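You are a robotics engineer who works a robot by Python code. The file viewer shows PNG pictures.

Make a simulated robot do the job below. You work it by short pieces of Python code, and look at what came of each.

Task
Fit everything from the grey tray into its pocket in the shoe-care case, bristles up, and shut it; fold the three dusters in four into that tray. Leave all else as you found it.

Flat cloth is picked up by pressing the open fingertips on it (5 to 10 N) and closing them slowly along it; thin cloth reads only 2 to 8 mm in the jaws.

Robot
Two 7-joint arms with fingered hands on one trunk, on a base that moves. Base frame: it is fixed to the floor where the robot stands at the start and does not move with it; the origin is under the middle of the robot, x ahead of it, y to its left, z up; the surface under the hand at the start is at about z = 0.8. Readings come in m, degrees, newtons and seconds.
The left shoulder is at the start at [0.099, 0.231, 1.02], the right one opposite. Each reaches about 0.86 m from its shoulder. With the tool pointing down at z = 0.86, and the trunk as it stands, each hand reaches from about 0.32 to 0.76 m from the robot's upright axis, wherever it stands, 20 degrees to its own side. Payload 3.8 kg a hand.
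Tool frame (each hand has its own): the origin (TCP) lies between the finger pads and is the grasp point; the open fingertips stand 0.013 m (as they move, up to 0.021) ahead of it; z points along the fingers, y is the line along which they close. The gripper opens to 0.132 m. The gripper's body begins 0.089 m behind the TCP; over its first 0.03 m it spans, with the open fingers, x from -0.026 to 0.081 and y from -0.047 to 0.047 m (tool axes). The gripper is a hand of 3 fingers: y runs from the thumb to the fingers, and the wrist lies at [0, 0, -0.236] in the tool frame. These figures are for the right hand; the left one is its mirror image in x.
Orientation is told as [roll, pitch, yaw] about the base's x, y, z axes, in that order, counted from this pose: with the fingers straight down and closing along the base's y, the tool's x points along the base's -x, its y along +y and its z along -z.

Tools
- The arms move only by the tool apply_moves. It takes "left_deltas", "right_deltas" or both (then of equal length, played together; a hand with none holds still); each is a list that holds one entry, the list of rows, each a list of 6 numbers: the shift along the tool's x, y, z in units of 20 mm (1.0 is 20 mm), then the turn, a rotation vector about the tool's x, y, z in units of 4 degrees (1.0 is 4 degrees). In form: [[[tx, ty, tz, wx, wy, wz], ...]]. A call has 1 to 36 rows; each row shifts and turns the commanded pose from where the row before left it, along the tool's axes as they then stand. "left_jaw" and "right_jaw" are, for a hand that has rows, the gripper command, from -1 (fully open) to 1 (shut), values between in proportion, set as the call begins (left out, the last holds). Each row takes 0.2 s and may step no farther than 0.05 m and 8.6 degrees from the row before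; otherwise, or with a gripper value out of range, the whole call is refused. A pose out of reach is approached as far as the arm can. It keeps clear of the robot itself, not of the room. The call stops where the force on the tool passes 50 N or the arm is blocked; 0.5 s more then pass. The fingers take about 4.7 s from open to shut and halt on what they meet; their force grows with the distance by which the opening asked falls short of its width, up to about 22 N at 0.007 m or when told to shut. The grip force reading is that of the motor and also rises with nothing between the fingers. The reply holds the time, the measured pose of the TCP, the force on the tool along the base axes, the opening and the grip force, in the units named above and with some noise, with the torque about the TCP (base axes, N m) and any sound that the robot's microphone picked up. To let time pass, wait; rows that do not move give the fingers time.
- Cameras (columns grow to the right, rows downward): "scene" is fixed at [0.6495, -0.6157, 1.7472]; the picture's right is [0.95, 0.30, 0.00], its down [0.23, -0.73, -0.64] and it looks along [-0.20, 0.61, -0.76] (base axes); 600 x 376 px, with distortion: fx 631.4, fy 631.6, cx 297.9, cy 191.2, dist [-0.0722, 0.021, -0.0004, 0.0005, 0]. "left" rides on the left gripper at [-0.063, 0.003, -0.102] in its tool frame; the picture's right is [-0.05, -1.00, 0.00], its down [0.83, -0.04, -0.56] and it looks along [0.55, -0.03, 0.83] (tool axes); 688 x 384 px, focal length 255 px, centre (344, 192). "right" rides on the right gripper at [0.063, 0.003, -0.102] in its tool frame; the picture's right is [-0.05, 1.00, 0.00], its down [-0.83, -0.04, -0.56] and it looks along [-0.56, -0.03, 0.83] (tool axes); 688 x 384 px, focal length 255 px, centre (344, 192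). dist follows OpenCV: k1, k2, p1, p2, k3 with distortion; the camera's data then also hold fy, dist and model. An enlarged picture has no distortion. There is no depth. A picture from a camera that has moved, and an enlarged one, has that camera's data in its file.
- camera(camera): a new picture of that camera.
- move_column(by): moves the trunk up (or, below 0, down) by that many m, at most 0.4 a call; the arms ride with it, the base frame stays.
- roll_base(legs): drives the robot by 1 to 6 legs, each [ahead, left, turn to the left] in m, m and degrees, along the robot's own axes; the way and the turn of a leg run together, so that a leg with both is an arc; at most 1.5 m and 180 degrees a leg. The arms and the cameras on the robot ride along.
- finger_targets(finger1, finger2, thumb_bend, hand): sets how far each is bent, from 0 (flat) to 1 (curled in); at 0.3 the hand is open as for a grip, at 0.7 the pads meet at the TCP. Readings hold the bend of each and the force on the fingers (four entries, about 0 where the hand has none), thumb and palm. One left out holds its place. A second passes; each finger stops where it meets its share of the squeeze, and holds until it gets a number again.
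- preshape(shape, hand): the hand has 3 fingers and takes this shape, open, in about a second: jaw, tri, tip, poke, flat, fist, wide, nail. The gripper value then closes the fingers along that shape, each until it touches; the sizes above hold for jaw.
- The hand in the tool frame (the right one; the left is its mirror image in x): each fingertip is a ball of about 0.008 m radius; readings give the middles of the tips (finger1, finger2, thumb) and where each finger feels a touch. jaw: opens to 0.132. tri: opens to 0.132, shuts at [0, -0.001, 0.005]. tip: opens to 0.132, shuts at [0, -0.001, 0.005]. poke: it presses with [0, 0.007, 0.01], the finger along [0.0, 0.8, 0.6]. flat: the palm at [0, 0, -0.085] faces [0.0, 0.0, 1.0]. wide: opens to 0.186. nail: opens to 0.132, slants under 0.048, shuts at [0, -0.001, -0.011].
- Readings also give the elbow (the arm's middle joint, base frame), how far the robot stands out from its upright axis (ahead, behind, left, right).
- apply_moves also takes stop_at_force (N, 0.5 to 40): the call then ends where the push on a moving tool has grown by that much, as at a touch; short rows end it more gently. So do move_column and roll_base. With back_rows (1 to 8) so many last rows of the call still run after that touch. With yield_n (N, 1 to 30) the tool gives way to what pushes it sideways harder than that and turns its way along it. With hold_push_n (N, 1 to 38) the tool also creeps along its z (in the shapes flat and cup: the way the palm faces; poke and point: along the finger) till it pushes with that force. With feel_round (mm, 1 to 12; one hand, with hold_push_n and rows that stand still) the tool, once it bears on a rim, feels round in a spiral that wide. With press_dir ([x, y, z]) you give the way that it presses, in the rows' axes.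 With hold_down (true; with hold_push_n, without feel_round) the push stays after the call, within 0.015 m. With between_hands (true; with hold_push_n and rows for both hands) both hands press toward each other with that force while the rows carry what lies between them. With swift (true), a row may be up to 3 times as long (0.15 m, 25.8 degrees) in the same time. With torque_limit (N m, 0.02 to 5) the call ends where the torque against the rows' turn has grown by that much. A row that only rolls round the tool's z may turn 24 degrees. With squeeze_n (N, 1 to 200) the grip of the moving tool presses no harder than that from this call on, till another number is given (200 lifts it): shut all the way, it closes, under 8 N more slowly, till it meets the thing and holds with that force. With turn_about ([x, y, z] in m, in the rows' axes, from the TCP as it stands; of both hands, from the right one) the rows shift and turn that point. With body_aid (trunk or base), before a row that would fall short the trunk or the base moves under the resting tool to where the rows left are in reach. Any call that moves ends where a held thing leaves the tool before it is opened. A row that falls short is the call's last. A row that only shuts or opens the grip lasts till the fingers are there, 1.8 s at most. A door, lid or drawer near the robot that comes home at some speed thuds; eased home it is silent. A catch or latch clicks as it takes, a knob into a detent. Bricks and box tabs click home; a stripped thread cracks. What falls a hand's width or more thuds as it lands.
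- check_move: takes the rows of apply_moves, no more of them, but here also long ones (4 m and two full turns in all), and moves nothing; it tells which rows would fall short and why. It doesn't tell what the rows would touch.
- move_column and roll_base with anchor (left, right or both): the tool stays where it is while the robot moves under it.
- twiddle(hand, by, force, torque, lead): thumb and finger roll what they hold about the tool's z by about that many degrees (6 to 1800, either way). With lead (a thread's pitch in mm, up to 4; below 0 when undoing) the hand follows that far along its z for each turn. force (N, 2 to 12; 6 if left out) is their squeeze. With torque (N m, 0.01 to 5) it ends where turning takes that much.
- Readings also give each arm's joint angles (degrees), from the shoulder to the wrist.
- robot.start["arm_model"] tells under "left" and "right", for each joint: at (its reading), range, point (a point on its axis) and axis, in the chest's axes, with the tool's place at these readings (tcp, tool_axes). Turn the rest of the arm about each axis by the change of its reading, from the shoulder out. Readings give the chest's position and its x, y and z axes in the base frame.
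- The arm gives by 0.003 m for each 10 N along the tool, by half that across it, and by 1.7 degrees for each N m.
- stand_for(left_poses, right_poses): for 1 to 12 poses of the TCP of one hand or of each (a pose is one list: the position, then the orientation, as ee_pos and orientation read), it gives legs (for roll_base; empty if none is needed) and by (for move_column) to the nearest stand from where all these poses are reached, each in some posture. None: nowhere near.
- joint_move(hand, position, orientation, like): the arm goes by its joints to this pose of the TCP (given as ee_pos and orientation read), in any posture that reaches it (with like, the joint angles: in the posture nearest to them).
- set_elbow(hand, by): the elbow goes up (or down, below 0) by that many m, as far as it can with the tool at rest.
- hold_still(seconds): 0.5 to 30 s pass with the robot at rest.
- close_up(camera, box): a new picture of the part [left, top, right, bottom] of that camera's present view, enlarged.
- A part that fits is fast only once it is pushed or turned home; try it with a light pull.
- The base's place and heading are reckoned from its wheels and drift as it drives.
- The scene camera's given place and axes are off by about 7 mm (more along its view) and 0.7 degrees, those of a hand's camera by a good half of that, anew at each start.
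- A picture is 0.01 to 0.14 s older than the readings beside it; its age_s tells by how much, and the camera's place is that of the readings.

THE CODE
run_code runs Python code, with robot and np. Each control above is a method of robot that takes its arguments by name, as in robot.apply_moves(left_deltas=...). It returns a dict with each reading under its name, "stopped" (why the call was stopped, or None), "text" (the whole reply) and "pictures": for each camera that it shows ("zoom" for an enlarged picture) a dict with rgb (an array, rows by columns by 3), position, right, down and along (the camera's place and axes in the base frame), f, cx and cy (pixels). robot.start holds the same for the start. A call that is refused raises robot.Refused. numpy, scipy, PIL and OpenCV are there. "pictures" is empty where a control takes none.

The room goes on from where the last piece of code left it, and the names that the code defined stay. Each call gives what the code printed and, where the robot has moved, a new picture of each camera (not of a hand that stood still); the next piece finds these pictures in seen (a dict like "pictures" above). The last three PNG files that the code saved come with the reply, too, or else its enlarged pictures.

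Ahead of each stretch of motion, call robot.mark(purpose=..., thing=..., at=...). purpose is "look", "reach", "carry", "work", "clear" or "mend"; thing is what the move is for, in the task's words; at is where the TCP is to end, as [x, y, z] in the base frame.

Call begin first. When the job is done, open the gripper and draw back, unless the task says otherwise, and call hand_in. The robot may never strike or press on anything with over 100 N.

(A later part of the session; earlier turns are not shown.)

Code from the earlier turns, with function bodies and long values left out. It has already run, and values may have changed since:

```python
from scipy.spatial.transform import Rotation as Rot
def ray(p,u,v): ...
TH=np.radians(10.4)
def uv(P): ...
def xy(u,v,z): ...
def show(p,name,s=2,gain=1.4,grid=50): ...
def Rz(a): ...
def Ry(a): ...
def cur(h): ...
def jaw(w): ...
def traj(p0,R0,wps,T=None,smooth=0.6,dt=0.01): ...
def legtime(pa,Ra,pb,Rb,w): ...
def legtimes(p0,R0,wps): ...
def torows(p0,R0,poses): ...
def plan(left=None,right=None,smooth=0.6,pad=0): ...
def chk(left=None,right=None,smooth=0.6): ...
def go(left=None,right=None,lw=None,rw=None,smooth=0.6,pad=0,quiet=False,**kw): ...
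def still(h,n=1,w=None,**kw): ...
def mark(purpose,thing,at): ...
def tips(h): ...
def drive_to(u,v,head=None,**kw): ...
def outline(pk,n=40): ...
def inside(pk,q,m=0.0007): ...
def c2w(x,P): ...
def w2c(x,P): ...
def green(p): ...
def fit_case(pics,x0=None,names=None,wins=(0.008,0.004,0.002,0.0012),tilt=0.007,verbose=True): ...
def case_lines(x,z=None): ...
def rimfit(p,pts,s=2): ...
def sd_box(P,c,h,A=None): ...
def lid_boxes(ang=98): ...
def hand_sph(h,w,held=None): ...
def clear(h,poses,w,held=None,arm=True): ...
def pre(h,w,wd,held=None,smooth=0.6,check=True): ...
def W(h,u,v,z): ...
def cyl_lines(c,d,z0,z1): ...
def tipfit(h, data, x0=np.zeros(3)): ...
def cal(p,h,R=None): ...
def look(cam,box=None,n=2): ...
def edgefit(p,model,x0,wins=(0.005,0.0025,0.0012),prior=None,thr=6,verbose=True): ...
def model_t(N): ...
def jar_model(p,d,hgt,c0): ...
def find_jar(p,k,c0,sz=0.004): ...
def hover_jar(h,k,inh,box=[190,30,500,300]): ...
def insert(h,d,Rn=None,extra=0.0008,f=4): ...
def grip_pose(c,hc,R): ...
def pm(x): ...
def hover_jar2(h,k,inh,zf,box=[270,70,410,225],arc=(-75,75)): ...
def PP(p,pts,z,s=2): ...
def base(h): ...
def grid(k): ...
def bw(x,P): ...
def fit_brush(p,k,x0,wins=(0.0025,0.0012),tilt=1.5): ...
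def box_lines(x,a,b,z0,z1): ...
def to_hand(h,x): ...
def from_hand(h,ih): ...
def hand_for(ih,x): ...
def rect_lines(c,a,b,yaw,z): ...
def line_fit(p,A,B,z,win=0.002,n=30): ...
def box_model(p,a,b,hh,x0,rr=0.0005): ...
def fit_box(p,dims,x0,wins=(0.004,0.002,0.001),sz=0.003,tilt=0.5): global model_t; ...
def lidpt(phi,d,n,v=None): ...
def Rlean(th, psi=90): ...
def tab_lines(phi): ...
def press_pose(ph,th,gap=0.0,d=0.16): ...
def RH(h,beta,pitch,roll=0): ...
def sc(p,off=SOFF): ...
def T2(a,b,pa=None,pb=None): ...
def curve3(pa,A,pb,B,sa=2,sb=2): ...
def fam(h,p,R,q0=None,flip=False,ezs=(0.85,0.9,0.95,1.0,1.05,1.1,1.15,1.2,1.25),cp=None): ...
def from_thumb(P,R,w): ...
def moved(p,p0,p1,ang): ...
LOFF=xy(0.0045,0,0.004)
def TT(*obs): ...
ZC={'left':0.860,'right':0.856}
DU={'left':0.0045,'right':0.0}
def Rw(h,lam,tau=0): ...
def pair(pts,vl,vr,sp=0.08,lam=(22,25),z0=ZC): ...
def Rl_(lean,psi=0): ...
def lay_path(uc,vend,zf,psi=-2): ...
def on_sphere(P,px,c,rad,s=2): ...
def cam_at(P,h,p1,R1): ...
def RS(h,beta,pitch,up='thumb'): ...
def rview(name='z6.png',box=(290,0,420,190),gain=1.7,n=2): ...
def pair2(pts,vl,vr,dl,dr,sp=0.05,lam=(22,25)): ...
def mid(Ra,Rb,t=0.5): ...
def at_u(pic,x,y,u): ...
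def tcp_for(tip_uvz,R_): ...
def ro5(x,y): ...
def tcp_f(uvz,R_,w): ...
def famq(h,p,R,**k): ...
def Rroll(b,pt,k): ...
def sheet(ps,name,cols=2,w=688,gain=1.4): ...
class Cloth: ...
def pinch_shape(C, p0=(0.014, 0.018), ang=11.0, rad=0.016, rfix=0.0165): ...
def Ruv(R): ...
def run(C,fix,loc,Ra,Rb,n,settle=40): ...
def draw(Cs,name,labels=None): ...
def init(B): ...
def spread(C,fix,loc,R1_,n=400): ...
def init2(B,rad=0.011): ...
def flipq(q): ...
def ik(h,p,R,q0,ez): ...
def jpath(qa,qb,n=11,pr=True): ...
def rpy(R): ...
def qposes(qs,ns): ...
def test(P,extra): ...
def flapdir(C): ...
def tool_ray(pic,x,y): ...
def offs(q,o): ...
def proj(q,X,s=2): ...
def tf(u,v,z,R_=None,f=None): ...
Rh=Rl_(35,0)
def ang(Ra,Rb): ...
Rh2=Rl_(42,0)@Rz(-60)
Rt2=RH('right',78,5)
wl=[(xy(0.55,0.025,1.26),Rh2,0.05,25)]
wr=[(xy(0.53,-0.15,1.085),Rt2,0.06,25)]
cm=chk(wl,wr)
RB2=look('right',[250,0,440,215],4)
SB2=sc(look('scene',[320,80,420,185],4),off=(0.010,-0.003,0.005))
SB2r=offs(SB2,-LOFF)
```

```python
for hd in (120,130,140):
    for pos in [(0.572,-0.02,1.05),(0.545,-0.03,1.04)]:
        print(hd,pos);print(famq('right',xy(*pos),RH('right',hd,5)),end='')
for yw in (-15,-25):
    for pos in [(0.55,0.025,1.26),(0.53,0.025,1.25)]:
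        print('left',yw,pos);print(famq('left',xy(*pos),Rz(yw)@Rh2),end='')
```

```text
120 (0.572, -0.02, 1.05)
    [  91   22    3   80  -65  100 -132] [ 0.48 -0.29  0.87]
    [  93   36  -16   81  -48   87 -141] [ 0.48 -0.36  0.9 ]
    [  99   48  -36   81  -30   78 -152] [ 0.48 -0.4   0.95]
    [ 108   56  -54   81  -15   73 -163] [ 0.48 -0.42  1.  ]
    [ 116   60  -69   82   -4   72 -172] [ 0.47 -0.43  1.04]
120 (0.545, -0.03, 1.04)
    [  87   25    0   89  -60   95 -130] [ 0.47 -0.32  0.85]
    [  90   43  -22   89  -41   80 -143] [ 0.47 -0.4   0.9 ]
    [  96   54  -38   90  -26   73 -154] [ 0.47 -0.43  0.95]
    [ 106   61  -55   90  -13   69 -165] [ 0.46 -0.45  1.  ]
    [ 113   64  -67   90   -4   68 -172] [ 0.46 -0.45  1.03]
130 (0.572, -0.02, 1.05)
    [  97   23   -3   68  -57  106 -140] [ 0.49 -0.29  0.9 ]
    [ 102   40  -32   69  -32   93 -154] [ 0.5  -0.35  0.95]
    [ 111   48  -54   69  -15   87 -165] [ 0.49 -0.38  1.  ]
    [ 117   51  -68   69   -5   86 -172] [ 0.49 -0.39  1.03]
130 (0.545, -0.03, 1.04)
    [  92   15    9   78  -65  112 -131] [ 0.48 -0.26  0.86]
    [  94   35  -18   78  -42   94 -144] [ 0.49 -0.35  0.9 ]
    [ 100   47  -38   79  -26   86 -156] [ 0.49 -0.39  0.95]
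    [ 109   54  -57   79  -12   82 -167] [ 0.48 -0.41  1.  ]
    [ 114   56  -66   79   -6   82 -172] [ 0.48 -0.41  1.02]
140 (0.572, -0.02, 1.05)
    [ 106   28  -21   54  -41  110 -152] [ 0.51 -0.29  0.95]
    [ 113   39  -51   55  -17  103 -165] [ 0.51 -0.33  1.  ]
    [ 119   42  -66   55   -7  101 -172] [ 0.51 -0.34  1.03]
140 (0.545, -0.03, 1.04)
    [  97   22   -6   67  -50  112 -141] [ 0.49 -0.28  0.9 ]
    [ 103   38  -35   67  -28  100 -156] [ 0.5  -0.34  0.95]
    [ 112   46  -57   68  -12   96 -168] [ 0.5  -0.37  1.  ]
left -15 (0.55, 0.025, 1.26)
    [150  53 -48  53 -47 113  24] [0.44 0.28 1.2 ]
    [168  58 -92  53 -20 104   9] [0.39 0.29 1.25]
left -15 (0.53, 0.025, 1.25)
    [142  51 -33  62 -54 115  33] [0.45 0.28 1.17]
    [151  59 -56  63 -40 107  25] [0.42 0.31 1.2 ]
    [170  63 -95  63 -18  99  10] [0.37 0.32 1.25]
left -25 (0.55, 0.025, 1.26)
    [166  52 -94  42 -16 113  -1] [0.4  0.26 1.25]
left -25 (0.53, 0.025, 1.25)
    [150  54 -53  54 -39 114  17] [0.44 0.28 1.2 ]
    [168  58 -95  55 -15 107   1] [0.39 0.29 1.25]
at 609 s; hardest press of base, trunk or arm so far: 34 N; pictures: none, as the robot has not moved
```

```python
Rh3=Rz(-18)@Rh2;Rt3=RH('right',125,5);pr,Rr0=base('right')
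wl=[(xy(0.537,0.025,1.253),mid(Rh2,Rh3,0.65),0.03,15),(xy(0.53,0.025,1.25),Rh3,0.03,10)]
wr=[(xy(0.582,-0.112,1.062),mid(Rr0,Rt3,0.62),0.06,25),(xy(0.596,-0.068,1.047),Rt3,0.05,25)]
cm=chk(wl,wr)
if cm['text'].startswith('every row'):
    mark('reach','orange duster (second corner)',wr[-1][0])
    go(wl,wr,pad=4)
    RC=look('right',[220,0,500,260],3);show(RC,'b.png',2,gain=1.5)
    SC=sc(look('scene',[300,80,430,230],3),off=(0.010,-0.003,0.005));show(SC,'c.png',2,gain=1.5)
```

```text
14 rows: every row is in reach
left fingertips at the last pose, as now bent (base frame): [[0.521, 0.125, 1.239], [0.506, 0.111, 1.25], [0.522, 0.114, 1.249]]
right fingertips at the last pose, as now bent (base frame): [[0.609, 0.059, 1.058], [0.61, 0.058, 1.034], [0.582, 0.028, 1.047]]
t=616.0 stopped=None
  left uv [0.5311 0.0252 1.2502] ro/al/psi [-24.4  35.5  34.2] F [-0.9, 0.0, -0.7] w 0.0 gf 12.6 ff [0.1, 0.0, 0.0, 0.1, 0.1, 0.0] elb [0.414 0.308 1.214] q [155  60 -66  60 -33 106  18]
  right uv [ 0.5962 -0.0687  1.0466] ro/al/psi [ -0.9  84.9 -56.2] F [0.3, -0.7, 0.6] w 0.0223 gf 0.1 ff [0.0, 0.1, 0.1, 0.1, 0.0, 0.0] elb [ 0.483 -0.41   0.989] q [ 106   53  -48   68  -18   90 -163]
  TEXT: left joints allow a turn about the tool's z of: [200.0, -160.0] | right joints allow a turn about the tool's z of: [360.0, -30.0] | hardest press of base, trunk or arm so far: 34 N | stops so far: 1
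at 617 s; hardest press of base, trunk or arm so far: 34 N; pictures: scene, right, left, b.png, c.png
```

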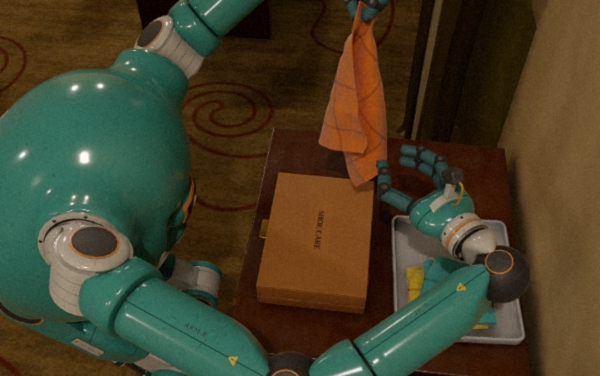

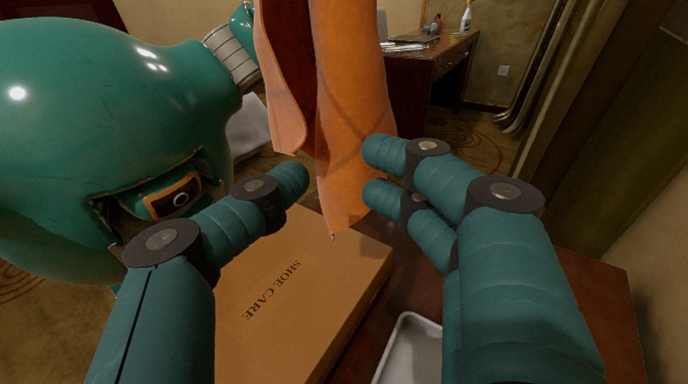

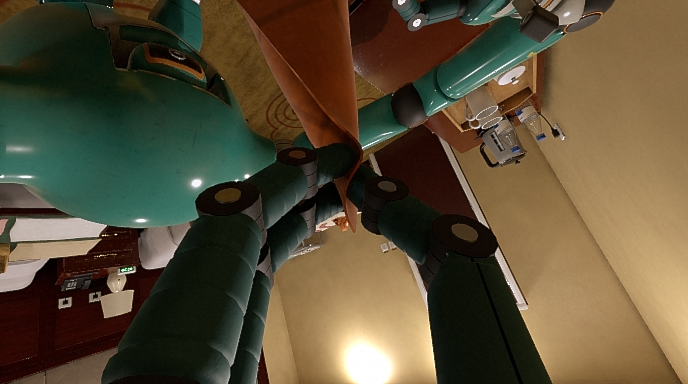

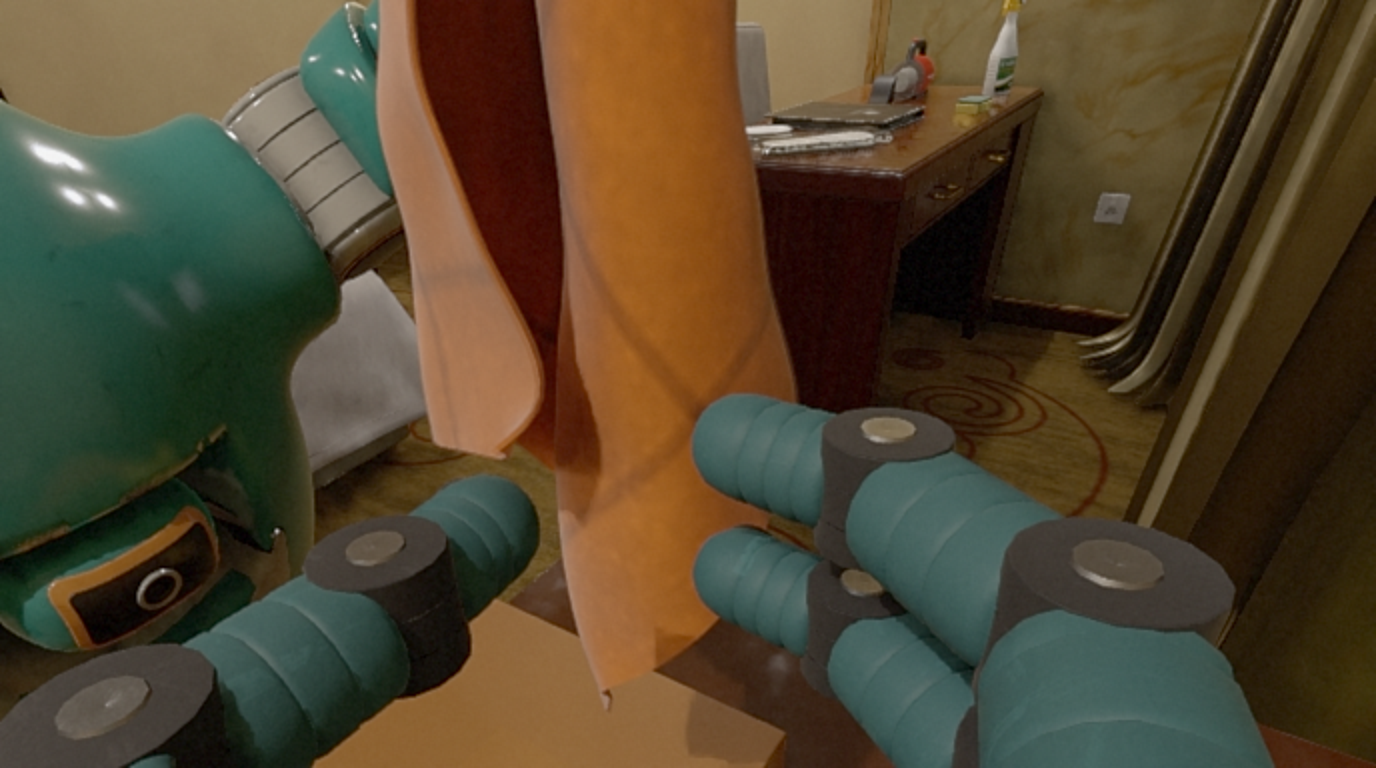

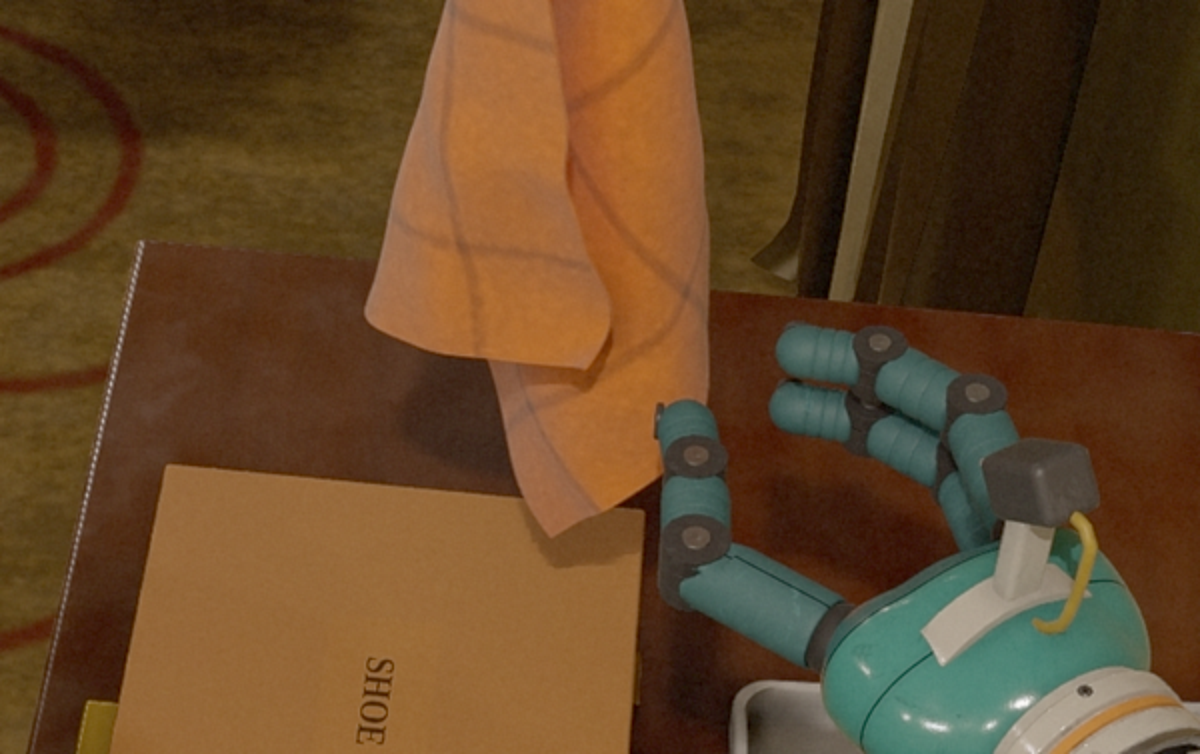

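```python
p,R=cur('right')
SCr=offs(SC,-LOFF)
for nm,a,b in [('corner',(586,369),(503,457)),('edge stripe',(592,268),(488,268)),('cross',(463,247),(425,275)),('lower edge stripe',(478,357),(447,446)),('body cross',(693,293),(703,400)),('bottom',(552,537),(607,707))]:
    print(nm,TT((SCr,*a),(RC,*b)))
E=curve3(SCr,[(552,0),(562,80),(569,140),(569,190),(582,240),(592,268),(608,300),(608,335),(586,369)],RC,[(413,20),(425,90),(455,175),(488,268),(520,320),(541,375),(533,415),(503,457)])
print(E);print(np.round([R.T@(xy(*e[:3])-p) for e in E],4))
B1=curve3(SCr,[(572,155),(600,200),(640,245),(693,293)],RC,[(578,235),(600,280),(640,335),(703,400)]);print(B1);print(np.round([R.T@(xy(*e[:3])-p) for e in B1],4))
B2=curve3(SCr,[(693,293),(660,330),(620,358),(580,380),(540,405)],RC,[(660,455),(620,492),(585,520)]);print(B2);print(np.round([R.T@(xy(*e[:3])-p) for e in B2],4))
for t in tips('right'): print(np.round(proj(SCr,t)),end=' ')
```

```text
corner (array([ 0.5463, -0.0429,  1.0352]), [0.0018, 0.0018], array([-0.007 , -0.0263,  0.0504]))
edge stripe (array([ 0.5445, -0.0358,  1.0722]), [0.0017, 0.0017], array([ 0.0305, -0.0238,  0.054 ]))
cross (array([ 0.5046, -0.019 ,  1.0603]), [0.0013, 0.0013], array([ 0.0219, -0.0471,  0.0913]))
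lower edge stripe (array([ 0.5123, -0.0301,  1.0224]), [0.0021, 0.0021], array([-0.0171, -0.047 ,  0.0813]))
body cross (array([ 0.5772, -0.011 ,  1.0414]), [0.0015, 0.0015], array([-0.    ,  0.0172,  0.0585]))
bottom (array([ 0.5422, -0.0161,  0.9244]), [0.001, 0.001], array([-0.1151, -0.0143,  0.0845]))
[[ 0.5355 -0.036   1.1095  0.0002  2.81  ]
 [ 0.538  -0.0386  1.1     0.0002  3.42  ]
 [ 0.5415 -0.0386  1.0873  0.0001  4.1   ]
 [ 0.5479 -0.0407  1.0727  0.      5.51  ]
 [ 0.551  -0.0377  1.0624  0.0001  6.07  ]
 [ 0.5518 -0.0348  1.0502  0.0002  6.67  ]
 [ 0.55   -0.0373  1.0417  0.0002  7.4   ]
 [ 0.5463 -0.0429  1.0352  0.0035  8.    ]]
[[ 0.0681 -0.0314  0.0556]
 [ 0.0583 -0.0308  0.0529]
 [ 0.0455 -0.0279  0.052 ]
 [ 0.0305 -0.0238  0.048 ]
 [ 0.0203 -0.0196  0.0496]
 [ 0.0083 -0.0172  0.0526]
 [-0.0003 -0.0201  0.0523]
 [-0.007  -0.0264  0.0504]]
[[ 0.5625 -0.0315  1.0777  0.      2.22  ]
 [ 0.575  -0.042   1.0747  0.      2.95  ]
 [ 0.5761 -0.032   1.0627  0.0019  3.    ]
 [ 0.5772 -0.011   1.0414  0.0029  3.    ]]
[[ 0.0354 -0.0066  0.0468]
 [ 0.031  -0.0023  0.0314]
 [ 0.0197  0.0043  0.04  ]
 [ 0.      0.0172  0.0584]]
[[ 0.5659 -0.0138  1.0246  0.0001  1.27  ]
 [ 0.5536 -0.0143  1.0106  0.      2.33  ]
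 [ 0.5408 -0.0145  0.9975  0.      3.4   ]]
[[-0.0164  0.0063  0.0641]
 [-0.0297 -0.004   0.0719]
 [-0.0422 -0.0147  0.0801]]
[799. 364.] [788. 421.] [680. 439.]
at 617 s; hardest press of base, trunk or arm so far: 34 N; pictures: none, as the robot has not moved
```

```python
def reg(q,Xs,px):
    ds=[]
    for X,a in zip(Xs,px):
        o,d=ray(q,a[0]/2,a[1]/2);d=d/np.linalg.norm(d);ds.append((X-o)-((X-o)@d)*d)
    return offs(q,np.mean(ds,0))
SCm=reg(SCr,tips('right'),[(801,350),(794,407),(688,425)])
for nm,a,b in [('corner',(586,369),(503,457)),('edge stripe',(592,268),(488,268)),('cross',(463,247),(425,275)),('lower edge stripe',(478,357),(447,446)),('body cross',(693,293),(703,400)),('bottom',(552,537),(607,707))]:
    print(nm,TT((SCm,*a),(RC,*b)))
E=curve3(SCm,[(552,0),(562,80),(569,140),(569,190),(582,240),(592,268),(608,300),(608,335),(586,369)],RC,[(413,20),(425,90),(455,175),(488,268),(520,320),(541,375),(533,415),(503,457)])
print(np.round([R.T@(xy(*e[:3])-p) for e in E],4))
# body's left silhouette as directions in the tool frame
for px in [(545,50),(560,200),(563,280),(556,400),(556,470)]:
    o,d=ray(RC,px[0]/2,px[1]/2);ot=R.T@(o-p);dt=R.T@d
    print(px,[np.round(ot+dt*(z-ot[2])/dt[2],4).tolist() for z in (0.06,0.08)])
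```

```text
corner (array([ 0.5455, -0.044 ,  1.0332]), [0.0005, 0.0005], array([-0.009 , -0.0276,  0.0501]))
edge stripe (array([ 0.5441, -0.0376,  1.0708]), [0.0006, 0.0006], array([ 0.029 , -0.0252,  0.0528]))
cross (array([ 0.5041, -0.0207,  1.0589]), [0.001, 0.001], array([ 0.0203, -0.0484,  0.0904]))
lower edge stripe (array([ 0.5114, -0.0312,  1.0204]), [0.0002, 0.0002], array([-0.0192, -0.0484,  0.0811]))
body cross (array([ 0.5769, -0.0135,  1.0405]), [0.0008, 0.0008], array([-0.001 ,  0.0156,  0.0567]))
bottom (array([ 0.5406, -0.0151,  0.9195]), [0.001, 0.001], array([-0.1199, -0.0151,  0.0866]))
[[ 0.0683 -0.0319  0.0581]
 [ 0.0583 -0.0318  0.0574]
 [ 0.0449 -0.029   0.0563]
 [ 0.0291 -0.0251  0.0543]
 [ 0.0185 -0.0207  0.056 ]
 [ 0.0075 -0.0177  0.0548]
 [ 0.0004 -0.0197  0.0509]
 [-0.0084 -0.0273  0.0499]]
(545, 50) [[0.063, -0.0105, 0.06], [0.0634, -0.0126, 0.08]]
(560, 200) [[0.0395, -0.0106, 0.06], [0.0369, -0.0127, 0.08]]
(563, 280) [[0.0249, -0.0116, 0.06], [0.0205, -0.0138, 0.08]]
(556, 400) [[-0.0001, -0.0159, 0.06], [-0.0077, -0.0186, 0.08]]
(556, 470) [[-0.017, -0.0178, 0.06], [-0.0267, -0.0208, 0.08]]
at 617 s; hardest press of base, trunk or arm so far: 34 N; pictures: none, as the robot has not moved
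```

```python
p,R=base('right')
wr=[(p+R@np.array(a),R,s) for a,s in [((0.02,-0.019,0.022),0.05),((0.026,-0.026,0.044),0.035),((0.022,-0.029,0.059),0.025),((0.011,-0.031,0.066),0.02)]]
cm=chk(None,wr)
if cm['text'].startswith('every row'):
    mark('reach','orange duster (second corner)',wr[-1][0])
    go(None,wr,smooth=0.4,pad=2)
    RD=look('right',[220,40,500,280],3);show(RD,'b.png',2,gain=1.6)
    SD=sc(look('scene',[300,90,420,200],3),off=(0.010,-0.003,0.005));show(SD,'c.png',2,gain=1.5)
```

```text
17 rows: every row is in reach
right fingertips at the last pose, as now bent (base frame): [[0.54, 0.084, 1.064], [0.54, 0.083, 1.04], [0.512, 0.053, 1.052]]
t=622.3 stopped=None
  right uv [ 0.533  -0.0313  1.0519] ro/al/psi [ -1.   85.  -56.3] F [0.2, -0.5, 0.3] w 0.0223 gf 0.1 ff [0.0, 0.0, 0.0, 0.1, 0.0, 0.0] elb [ 0.471 -0.432  0.982] q [ 103   56  -47   88  -18   75 -159]
  TEXT: right joints allow a turn about the tool's z of: [360.0, -50.0] | hardest press of base, trunk or arm so far: 34 N | stops so far: 1
at 623 s; hardest press of base, trunk or arm so far: 34 N; pictures: scene, right, b.png, c.png
```

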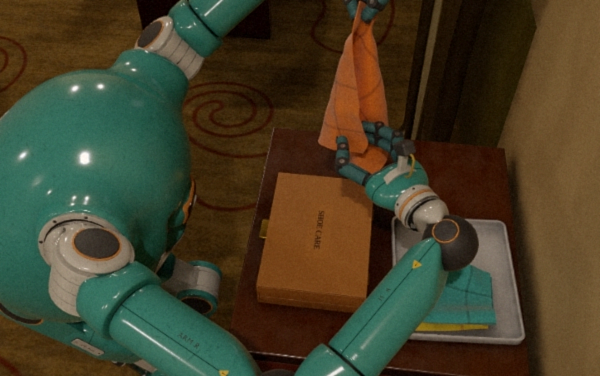

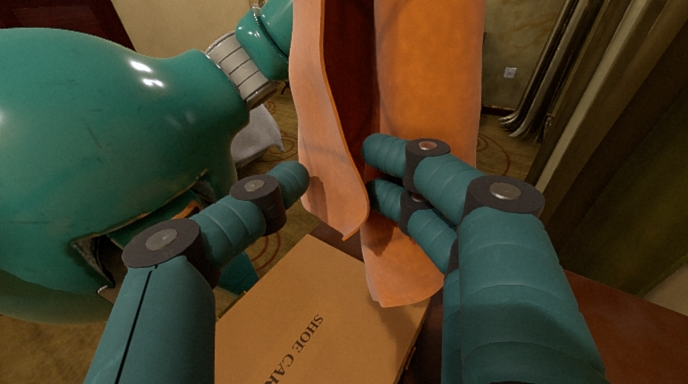

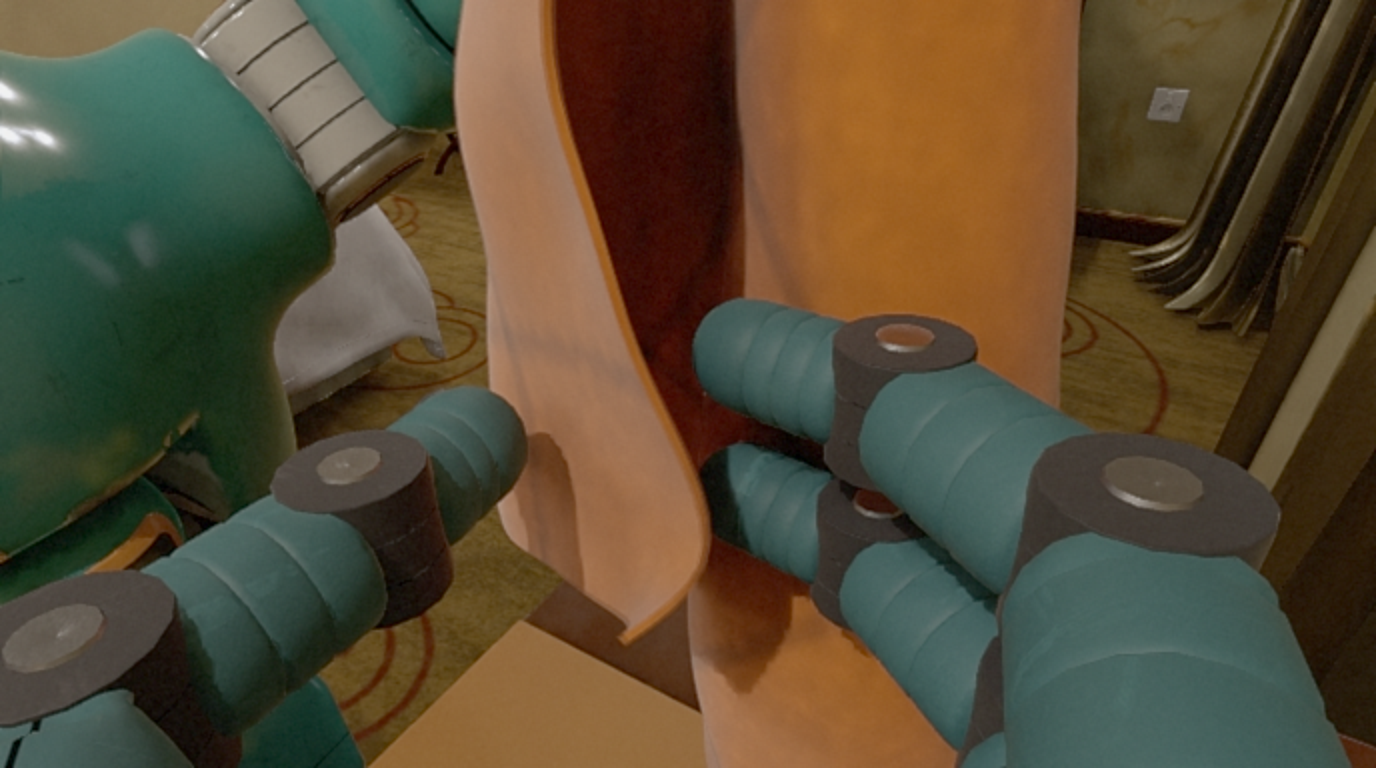

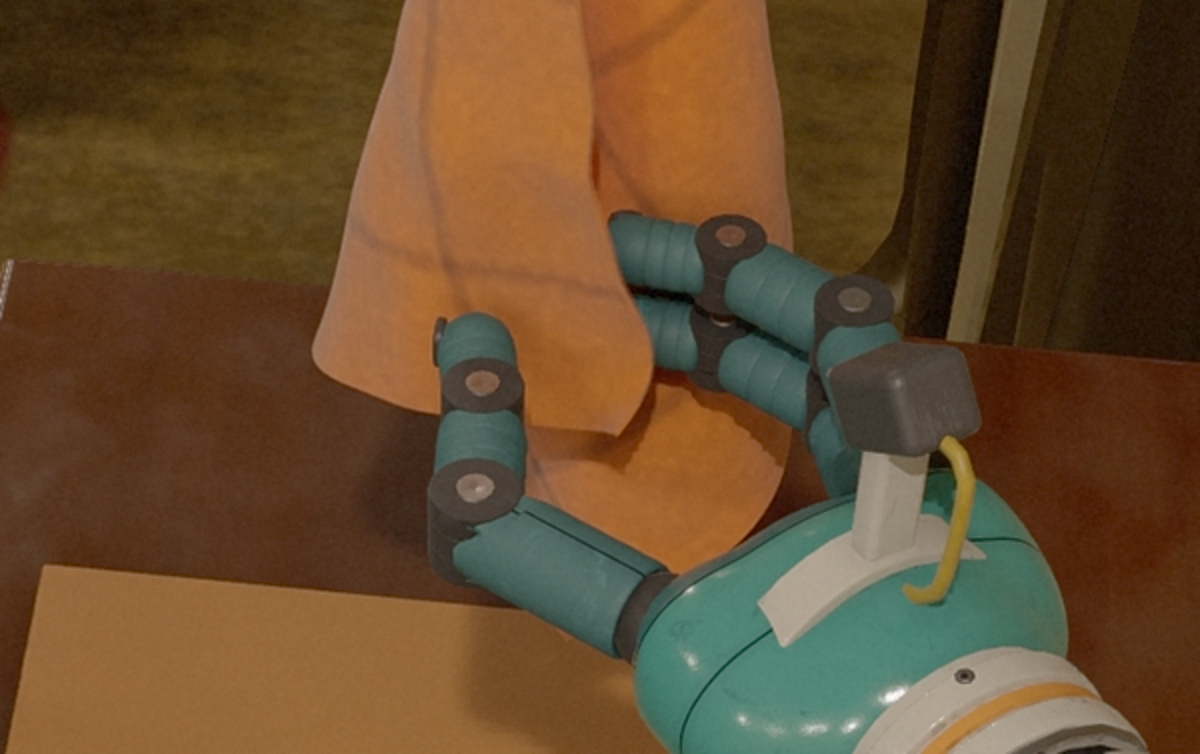

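```python
p,R=cur('right')
SDm=offs(SD,np.array(SCm['position'])-np.array(SC['position']))
print([np.round(proj(SDm,t)) for t in tips('right')])
for nm,a,b in [('corner',(617,435),(622,642)),('edge stripe',(622,284),(640,372))]:
    print(nm,TT((SDm,*a),(RD,*b)))
E=curve3(SDm,[(583,0),(592,100),(592,190),(622,284),(648,335),(653,370),(640,405),(617,435)],RD,[(570,150),(610,280),(640,372),(685,460),(705,530),(680,600)])
print(np.round([R.T@(xy(*e[:3])-p) for e in E],4))
E=curve3(SDm,[(617,435),(570,430),(528,428),(440,414),(380,400)],RD,[(580,590),(540,560)])
print(np.round([R.T@(xy(*e[:3])-p) for e in E],4))
```

```text
[array([639., 248.]), array([629., 328.]), array([479., 348.])]
corner (array([ 0.5457, -0.0495,  1.0382]), [0.0001, 0.0001], array([-0.0155,  0.0001, -0.0208]))
edge stripe (array([ 0.5431, -0.0376,  1.0727]), [0.0009, 0.0009], array([ 0.0198,  0.0047, -0.0127]))
[[ 0.0433 -0.0016 -0.0125]
 [ 0.0306  0.0015 -0.0145]
 [ 0.0207  0.0042 -0.0161]
 [ 0.009   0.009  -0.0161]
 [-0.0011  0.0114 -0.0164]
 [-0.0105  0.0079 -0.0185]]
[[-0.0327 -0.0087  0.0098]
 [-0.0356 -0.0172  0.0221]]
at 623 s; hardest press of base, trunk or arm so far: 34 N; pictures: none, as the robot has not moved
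```

```python
p,R=base('right')
wr=[(p+R@np.array((-0.006,0.002,-0.001)),R,0.02)]
mark('work','orange duster (pinch the second corner)',wr[-1][0])
go(None,wr,rw=0.0,smooth=0.1,pad=5,squeeze_n=13)
RD=look('right',[220,40,500,280],3);show(RD,'b.png',2,gain=1.6)
SD=sc(look('scene',[300,90,420,200],3),off=(0.010,-0.003,0.005));show(SD,'c.png',2,gain=1.5)
print(np.linalg.norm(cur('left')[0]-LOFF-cur('right')[0]))
```

```text
t=625.2 stopped=None
  right uv [ 0.5356 -0.0319  1.046 ] ro/al/psi [ -0.8  84.9 -56.1] F [0.2, 0.0, 0.6] w 0.0 gf 13.0 ff [0.1, 0.0, 0.0, 0.0, 0.0, 0.1] elb [ 0.471 -0.428  0.97 ] q [ 101   55  -44   87  -20   76 -158]
  TEXT: right joints allow a turn about the tool's z of: [360.0, -50.0] | hardest press of base, trunk or arm so far: 34 N | stops so far: 1
0.20845978086239872
at 626 s; hardest press of base, trunk or arm so far: 34 N; pictures: scene, right, b.png, c.png
```

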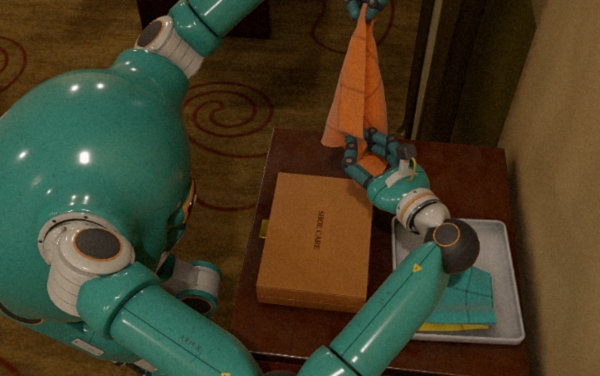

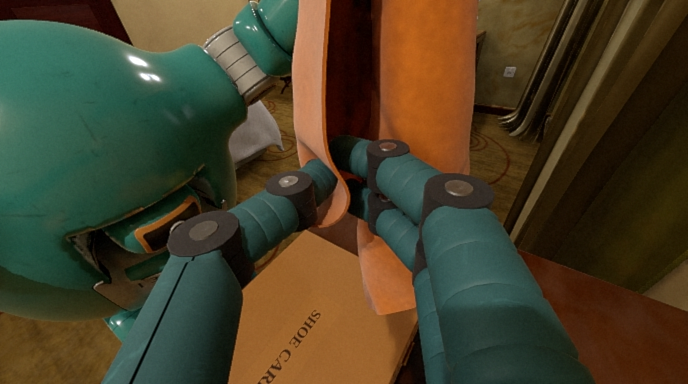

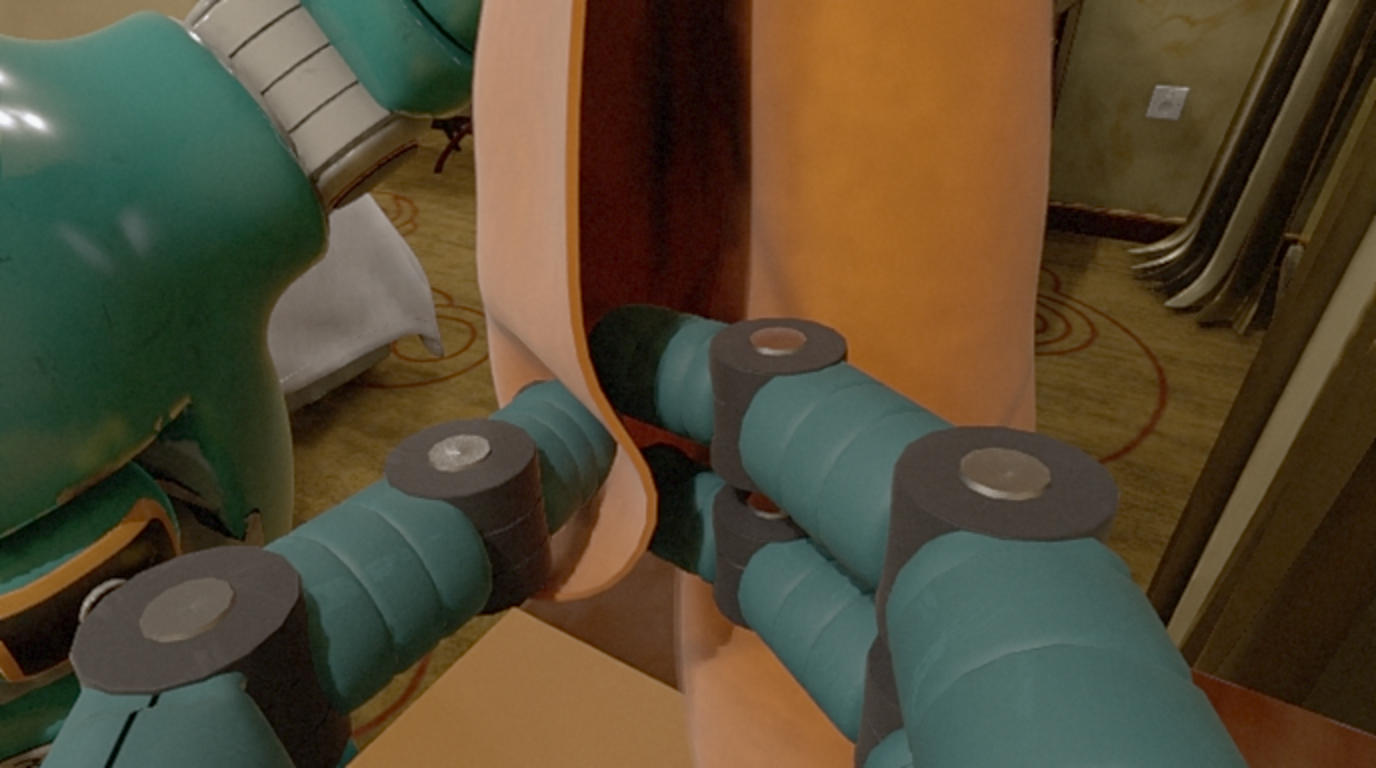

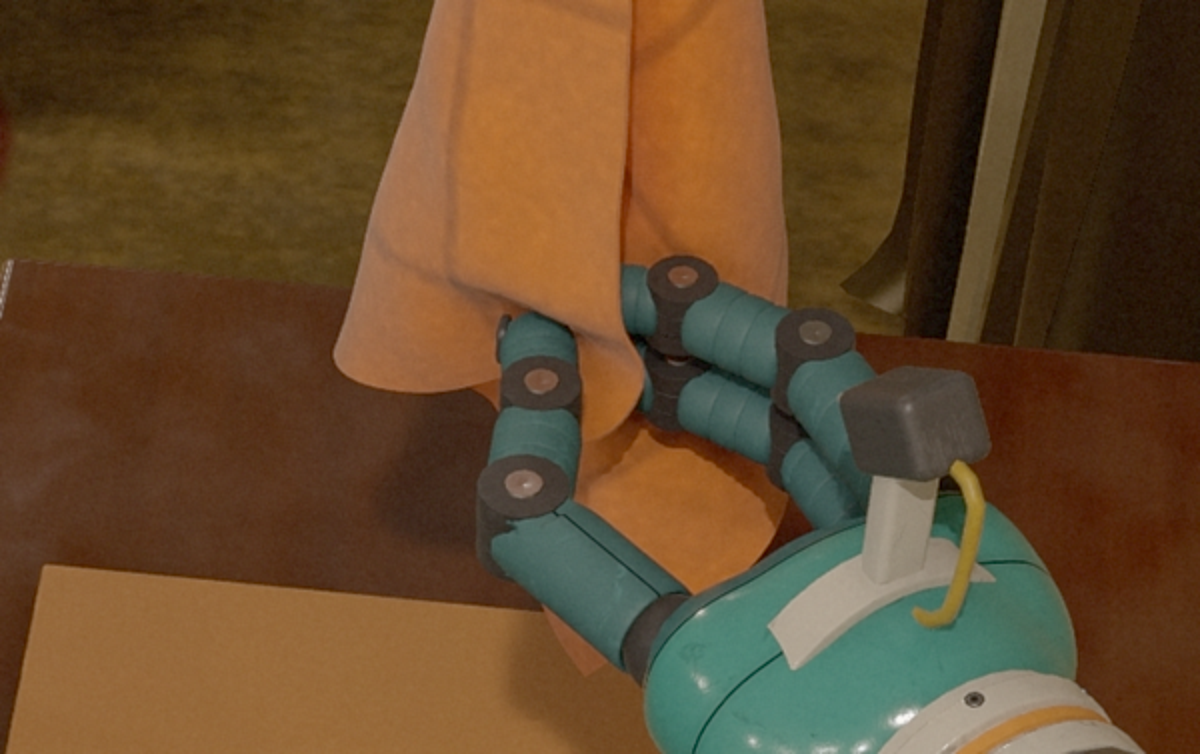

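```python
T_=Rz(np.degrees(TH))
def Rv(tau=0,pt=22): return T_@Ry(tau)@T_.T@RH('left',-90,pt,180)
pl,Rl0=base('left');pr,Rr0=base('right');Rle=Rv(0);Rre=Rw('right',25)
print(ang(Rl0,Rle),ang(Rr0,Rre))
Ls=[(0.545,0.045,1.235),(0.56,0.065,1.185),(0.5715,0.0755,1.125)];Rs=[(0.545,-0.075,1.085),(0.556,-0.11,1.112),(0.567,-0.128,1.121)]
wl=[(xy(*a),mid(Rl0,Rle,t),0.06,22) for a,t in zip(Ls,(0.33,0.68,1))]
wr=[(xy(*a),mid(Rr0,Rre,t),0.06,22) for a,t in zip(Rs,(0.36,0.72,1))]
B,P,rows=plan(wl,wr)
print(np.round([np.linalg.norm(a[0]+0.005*a[1][:,2]-LOFF-b[0]-0.005*b[1][:,2]) for a,b in zip(P['left'],P['right'])],3))
cm=chk(wl,wr)
if cm['text'].startswith('every row'):
    mark('work','orange duster (spread)',wl[-1][0])
    go(wl,wr,pad=3)
    RE=look('right',None,2);show(RE,'b.png',2,gain=1.6)
    LE=look('left',None,2);show(LE,'a.png',2,gain=1.6)
    SE=sc(look('scene',[280,40,460,300],2),off=(0.010,-0.003,0.005));show(SE,'c.png',2,gain=1.5)
```

```text
49.78198353905776 68.38879666225392
[0.203 0.2   0.195 0.191 0.187 0.185 0.183 0.181 0.178 0.177 0.177 0.178 0.18  0.182 0.184 0.186 0.19  0.194 0.196 0.197]
20 rows: every row is in reach
left fingertips at the last pose, as now bent (base frame): [[0.545, 0.177, 1.112], [0.545, 0.166, 1.134], [0.555, 0.174, 1.123]]
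right fingertips at the last pose, as now bent (base frame): [[0.583, -0.009, 1.121], [0.587, -0.03, 1.111], [0.573, -0.022, 1.117]]
t=630.4 stopped=None
  left uv [0.5713 0.076  1.1254] ro/al/psi [ 0.6 68.2 90.2] F [-1.9, 0.1, -0.3] w 0.0 gf 13.0 ff [0.1, 0.0, 0.0, 0.0, 0.0, 0.0] elb [0.342 0.456 1.111] q [130  91 -70  99 -18  63  36]
  right uv [ 0.5665 -0.1275  1.1209] ro/al/psi [  0.   24.8 -89.6] F [0.1, -0.1, 0.1] w 0.0 gf 12.7 ff [0.0, 0.0, 0.0, 0.0, 0.1, 0.0] elb [ 0.431 -0.43   1.164] q [ 143   66  -61   85  -53  100 -114]
  TEXT: left joints allow a turn about the tool's z of: [240.0, -150.0] | right joints allow a turn about the tool's z of: [300.0, -60.0] | hardest press of base, trunk or arm so far: 34 N | stops so far: 1
at 631 s; hardest press of base, trunk or arm so far: 34 N; pictures: scene, right, left, b.png, a.png, c.png
```

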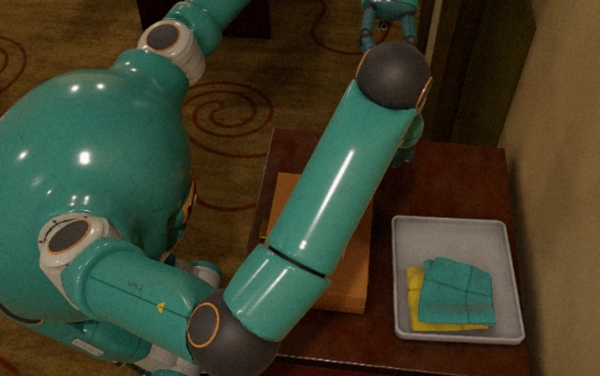

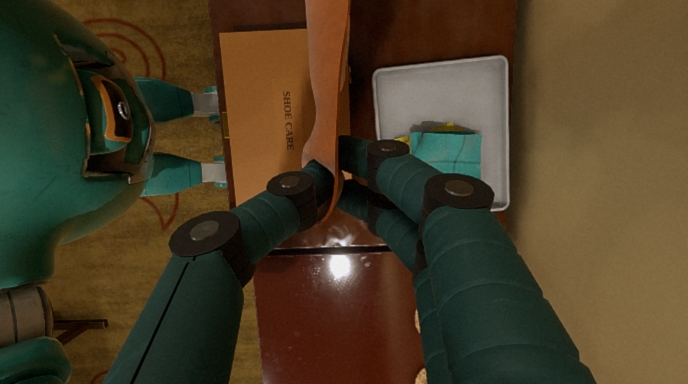

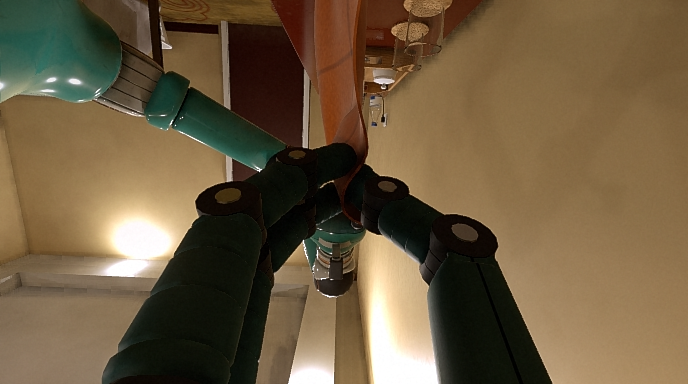

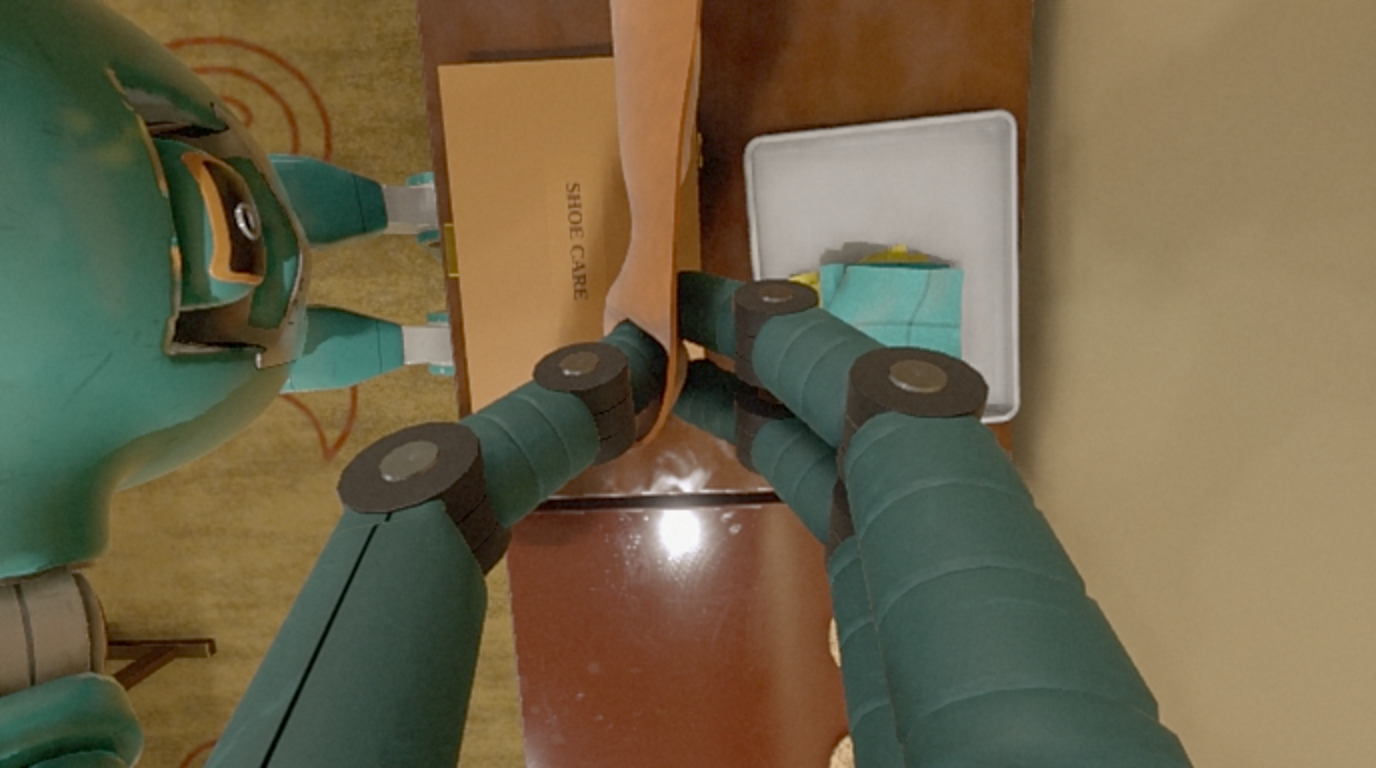

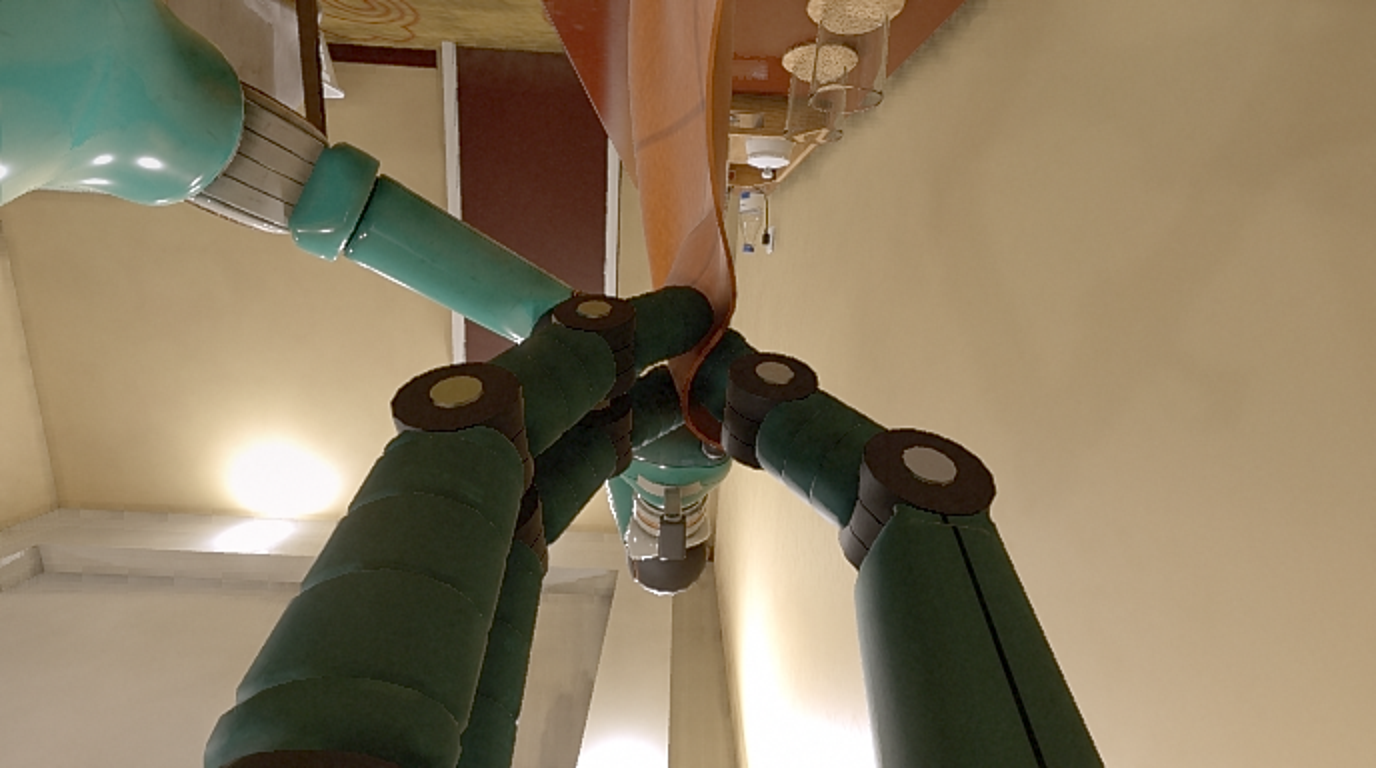

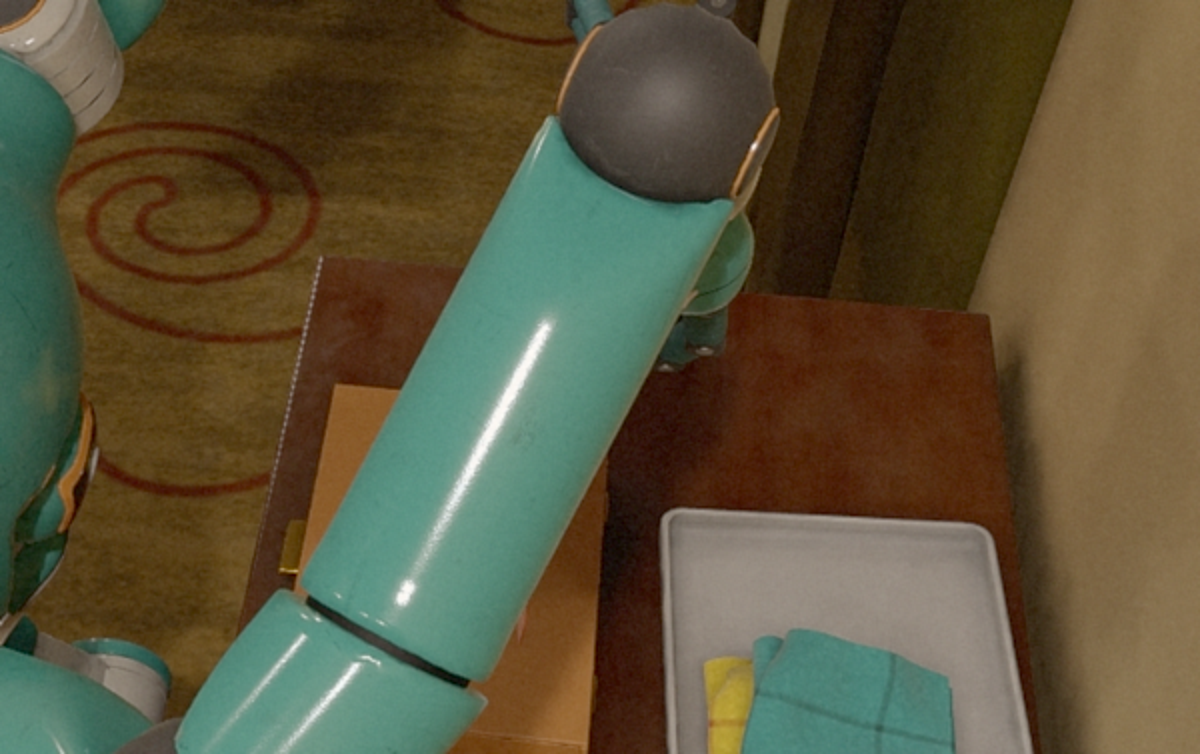

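```python
def pairv(pts,vl=0.0765,vr=-0.129,sp=0.07,dl=0,dr=0):
    wl=[(xy(p[0]+DU['left']+dl,vl,ZC['left']+p[1]-0.005),Rv(p[2] if len(p)>2 else 0),p[3] if len(p)>3 else sp,25) for p in pts]
    wr=[(xy(p[0]+DU['right']+dr,vr,ZC['right']+p[1]),Rw('right',25,p[2] if len(p)>2 else 0),p[3] if len(p)>3 else sp,25) for p in pts]
    return wl,wr
wl,wr=pairv([(0.572,0.234,0,0.04),(0.545,0.216,0,0.05),(0.522,0.198),(0.495,0.169),(0.458,0.129),(0.428,0.101)])
cm=chk(wl,wr)
if cm['text'].startswith('every row'):
    mark('work','orange duster (first fold)',wl[-1][0])
    go(wl,wr,pad=1,smooth=0.4)
    RF=look('right',None,2);show(RF,'b.png',2,gain=1.6)
    LF=look('left',None,2);show(LF,'a.png',2,gain=1.6)
    SF=sc(look('scene',[250,130,400,290],2),off=(0.010,-0.003,0.005));show(SF,'c.png',2,gain=1.5)
```

```text
23 rows: every row is in reach
left fingertips at the last pose, as now bent (base frame): [[0.409, 0.152, 0.943], [0.409, 0.141, 0.964], [0.419, 0.15, 0.954]]
right fingertips at the last pose, as now bent (base frame): [[0.447, -0.035, 0.957], [0.451, -0.056, 0.947], [0.437, -0.048, 0.953]]
t=635.6 stopped=None
  left uv [0.4326 0.0761 0.9557] ro/al/psi [-0.6 67.5 89.7] F [-1.4, 0.2, 0.0] w 0.0 gf 12.6 ff [0.0, 0.0, 0.1, 0.0, 0.0, 0.0] elb [0.221 0.5   1.099] q [108 115 -76 140 -10  39   9]
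  right uv [ 0.4283 -0.128   0.9571] ro/al/psi [ -0.1  25.4 -90.2] F [0.4, -0.3, -0.4] w 0.0 gf 12.8 ff [0.1, 0.0, 0.0, 0.0, 0.0, 0.0] elb [ 0.378 -0.519  1.114] q [129  84 -61 135 -56  72 -95]
  TEXT: left joints allow a turn about the tool's z of: [180.0, -160.0] | right joints allow a turn about the tool's z of: [280.0, -80.0] | hardest press of base, trunk or arm so far: 34 N | stops so far: 1
at 636 s; hardest press of base, trunk or arm so far: 34 N; pictures: scene, right, left, b.png, a.png, c.png
```

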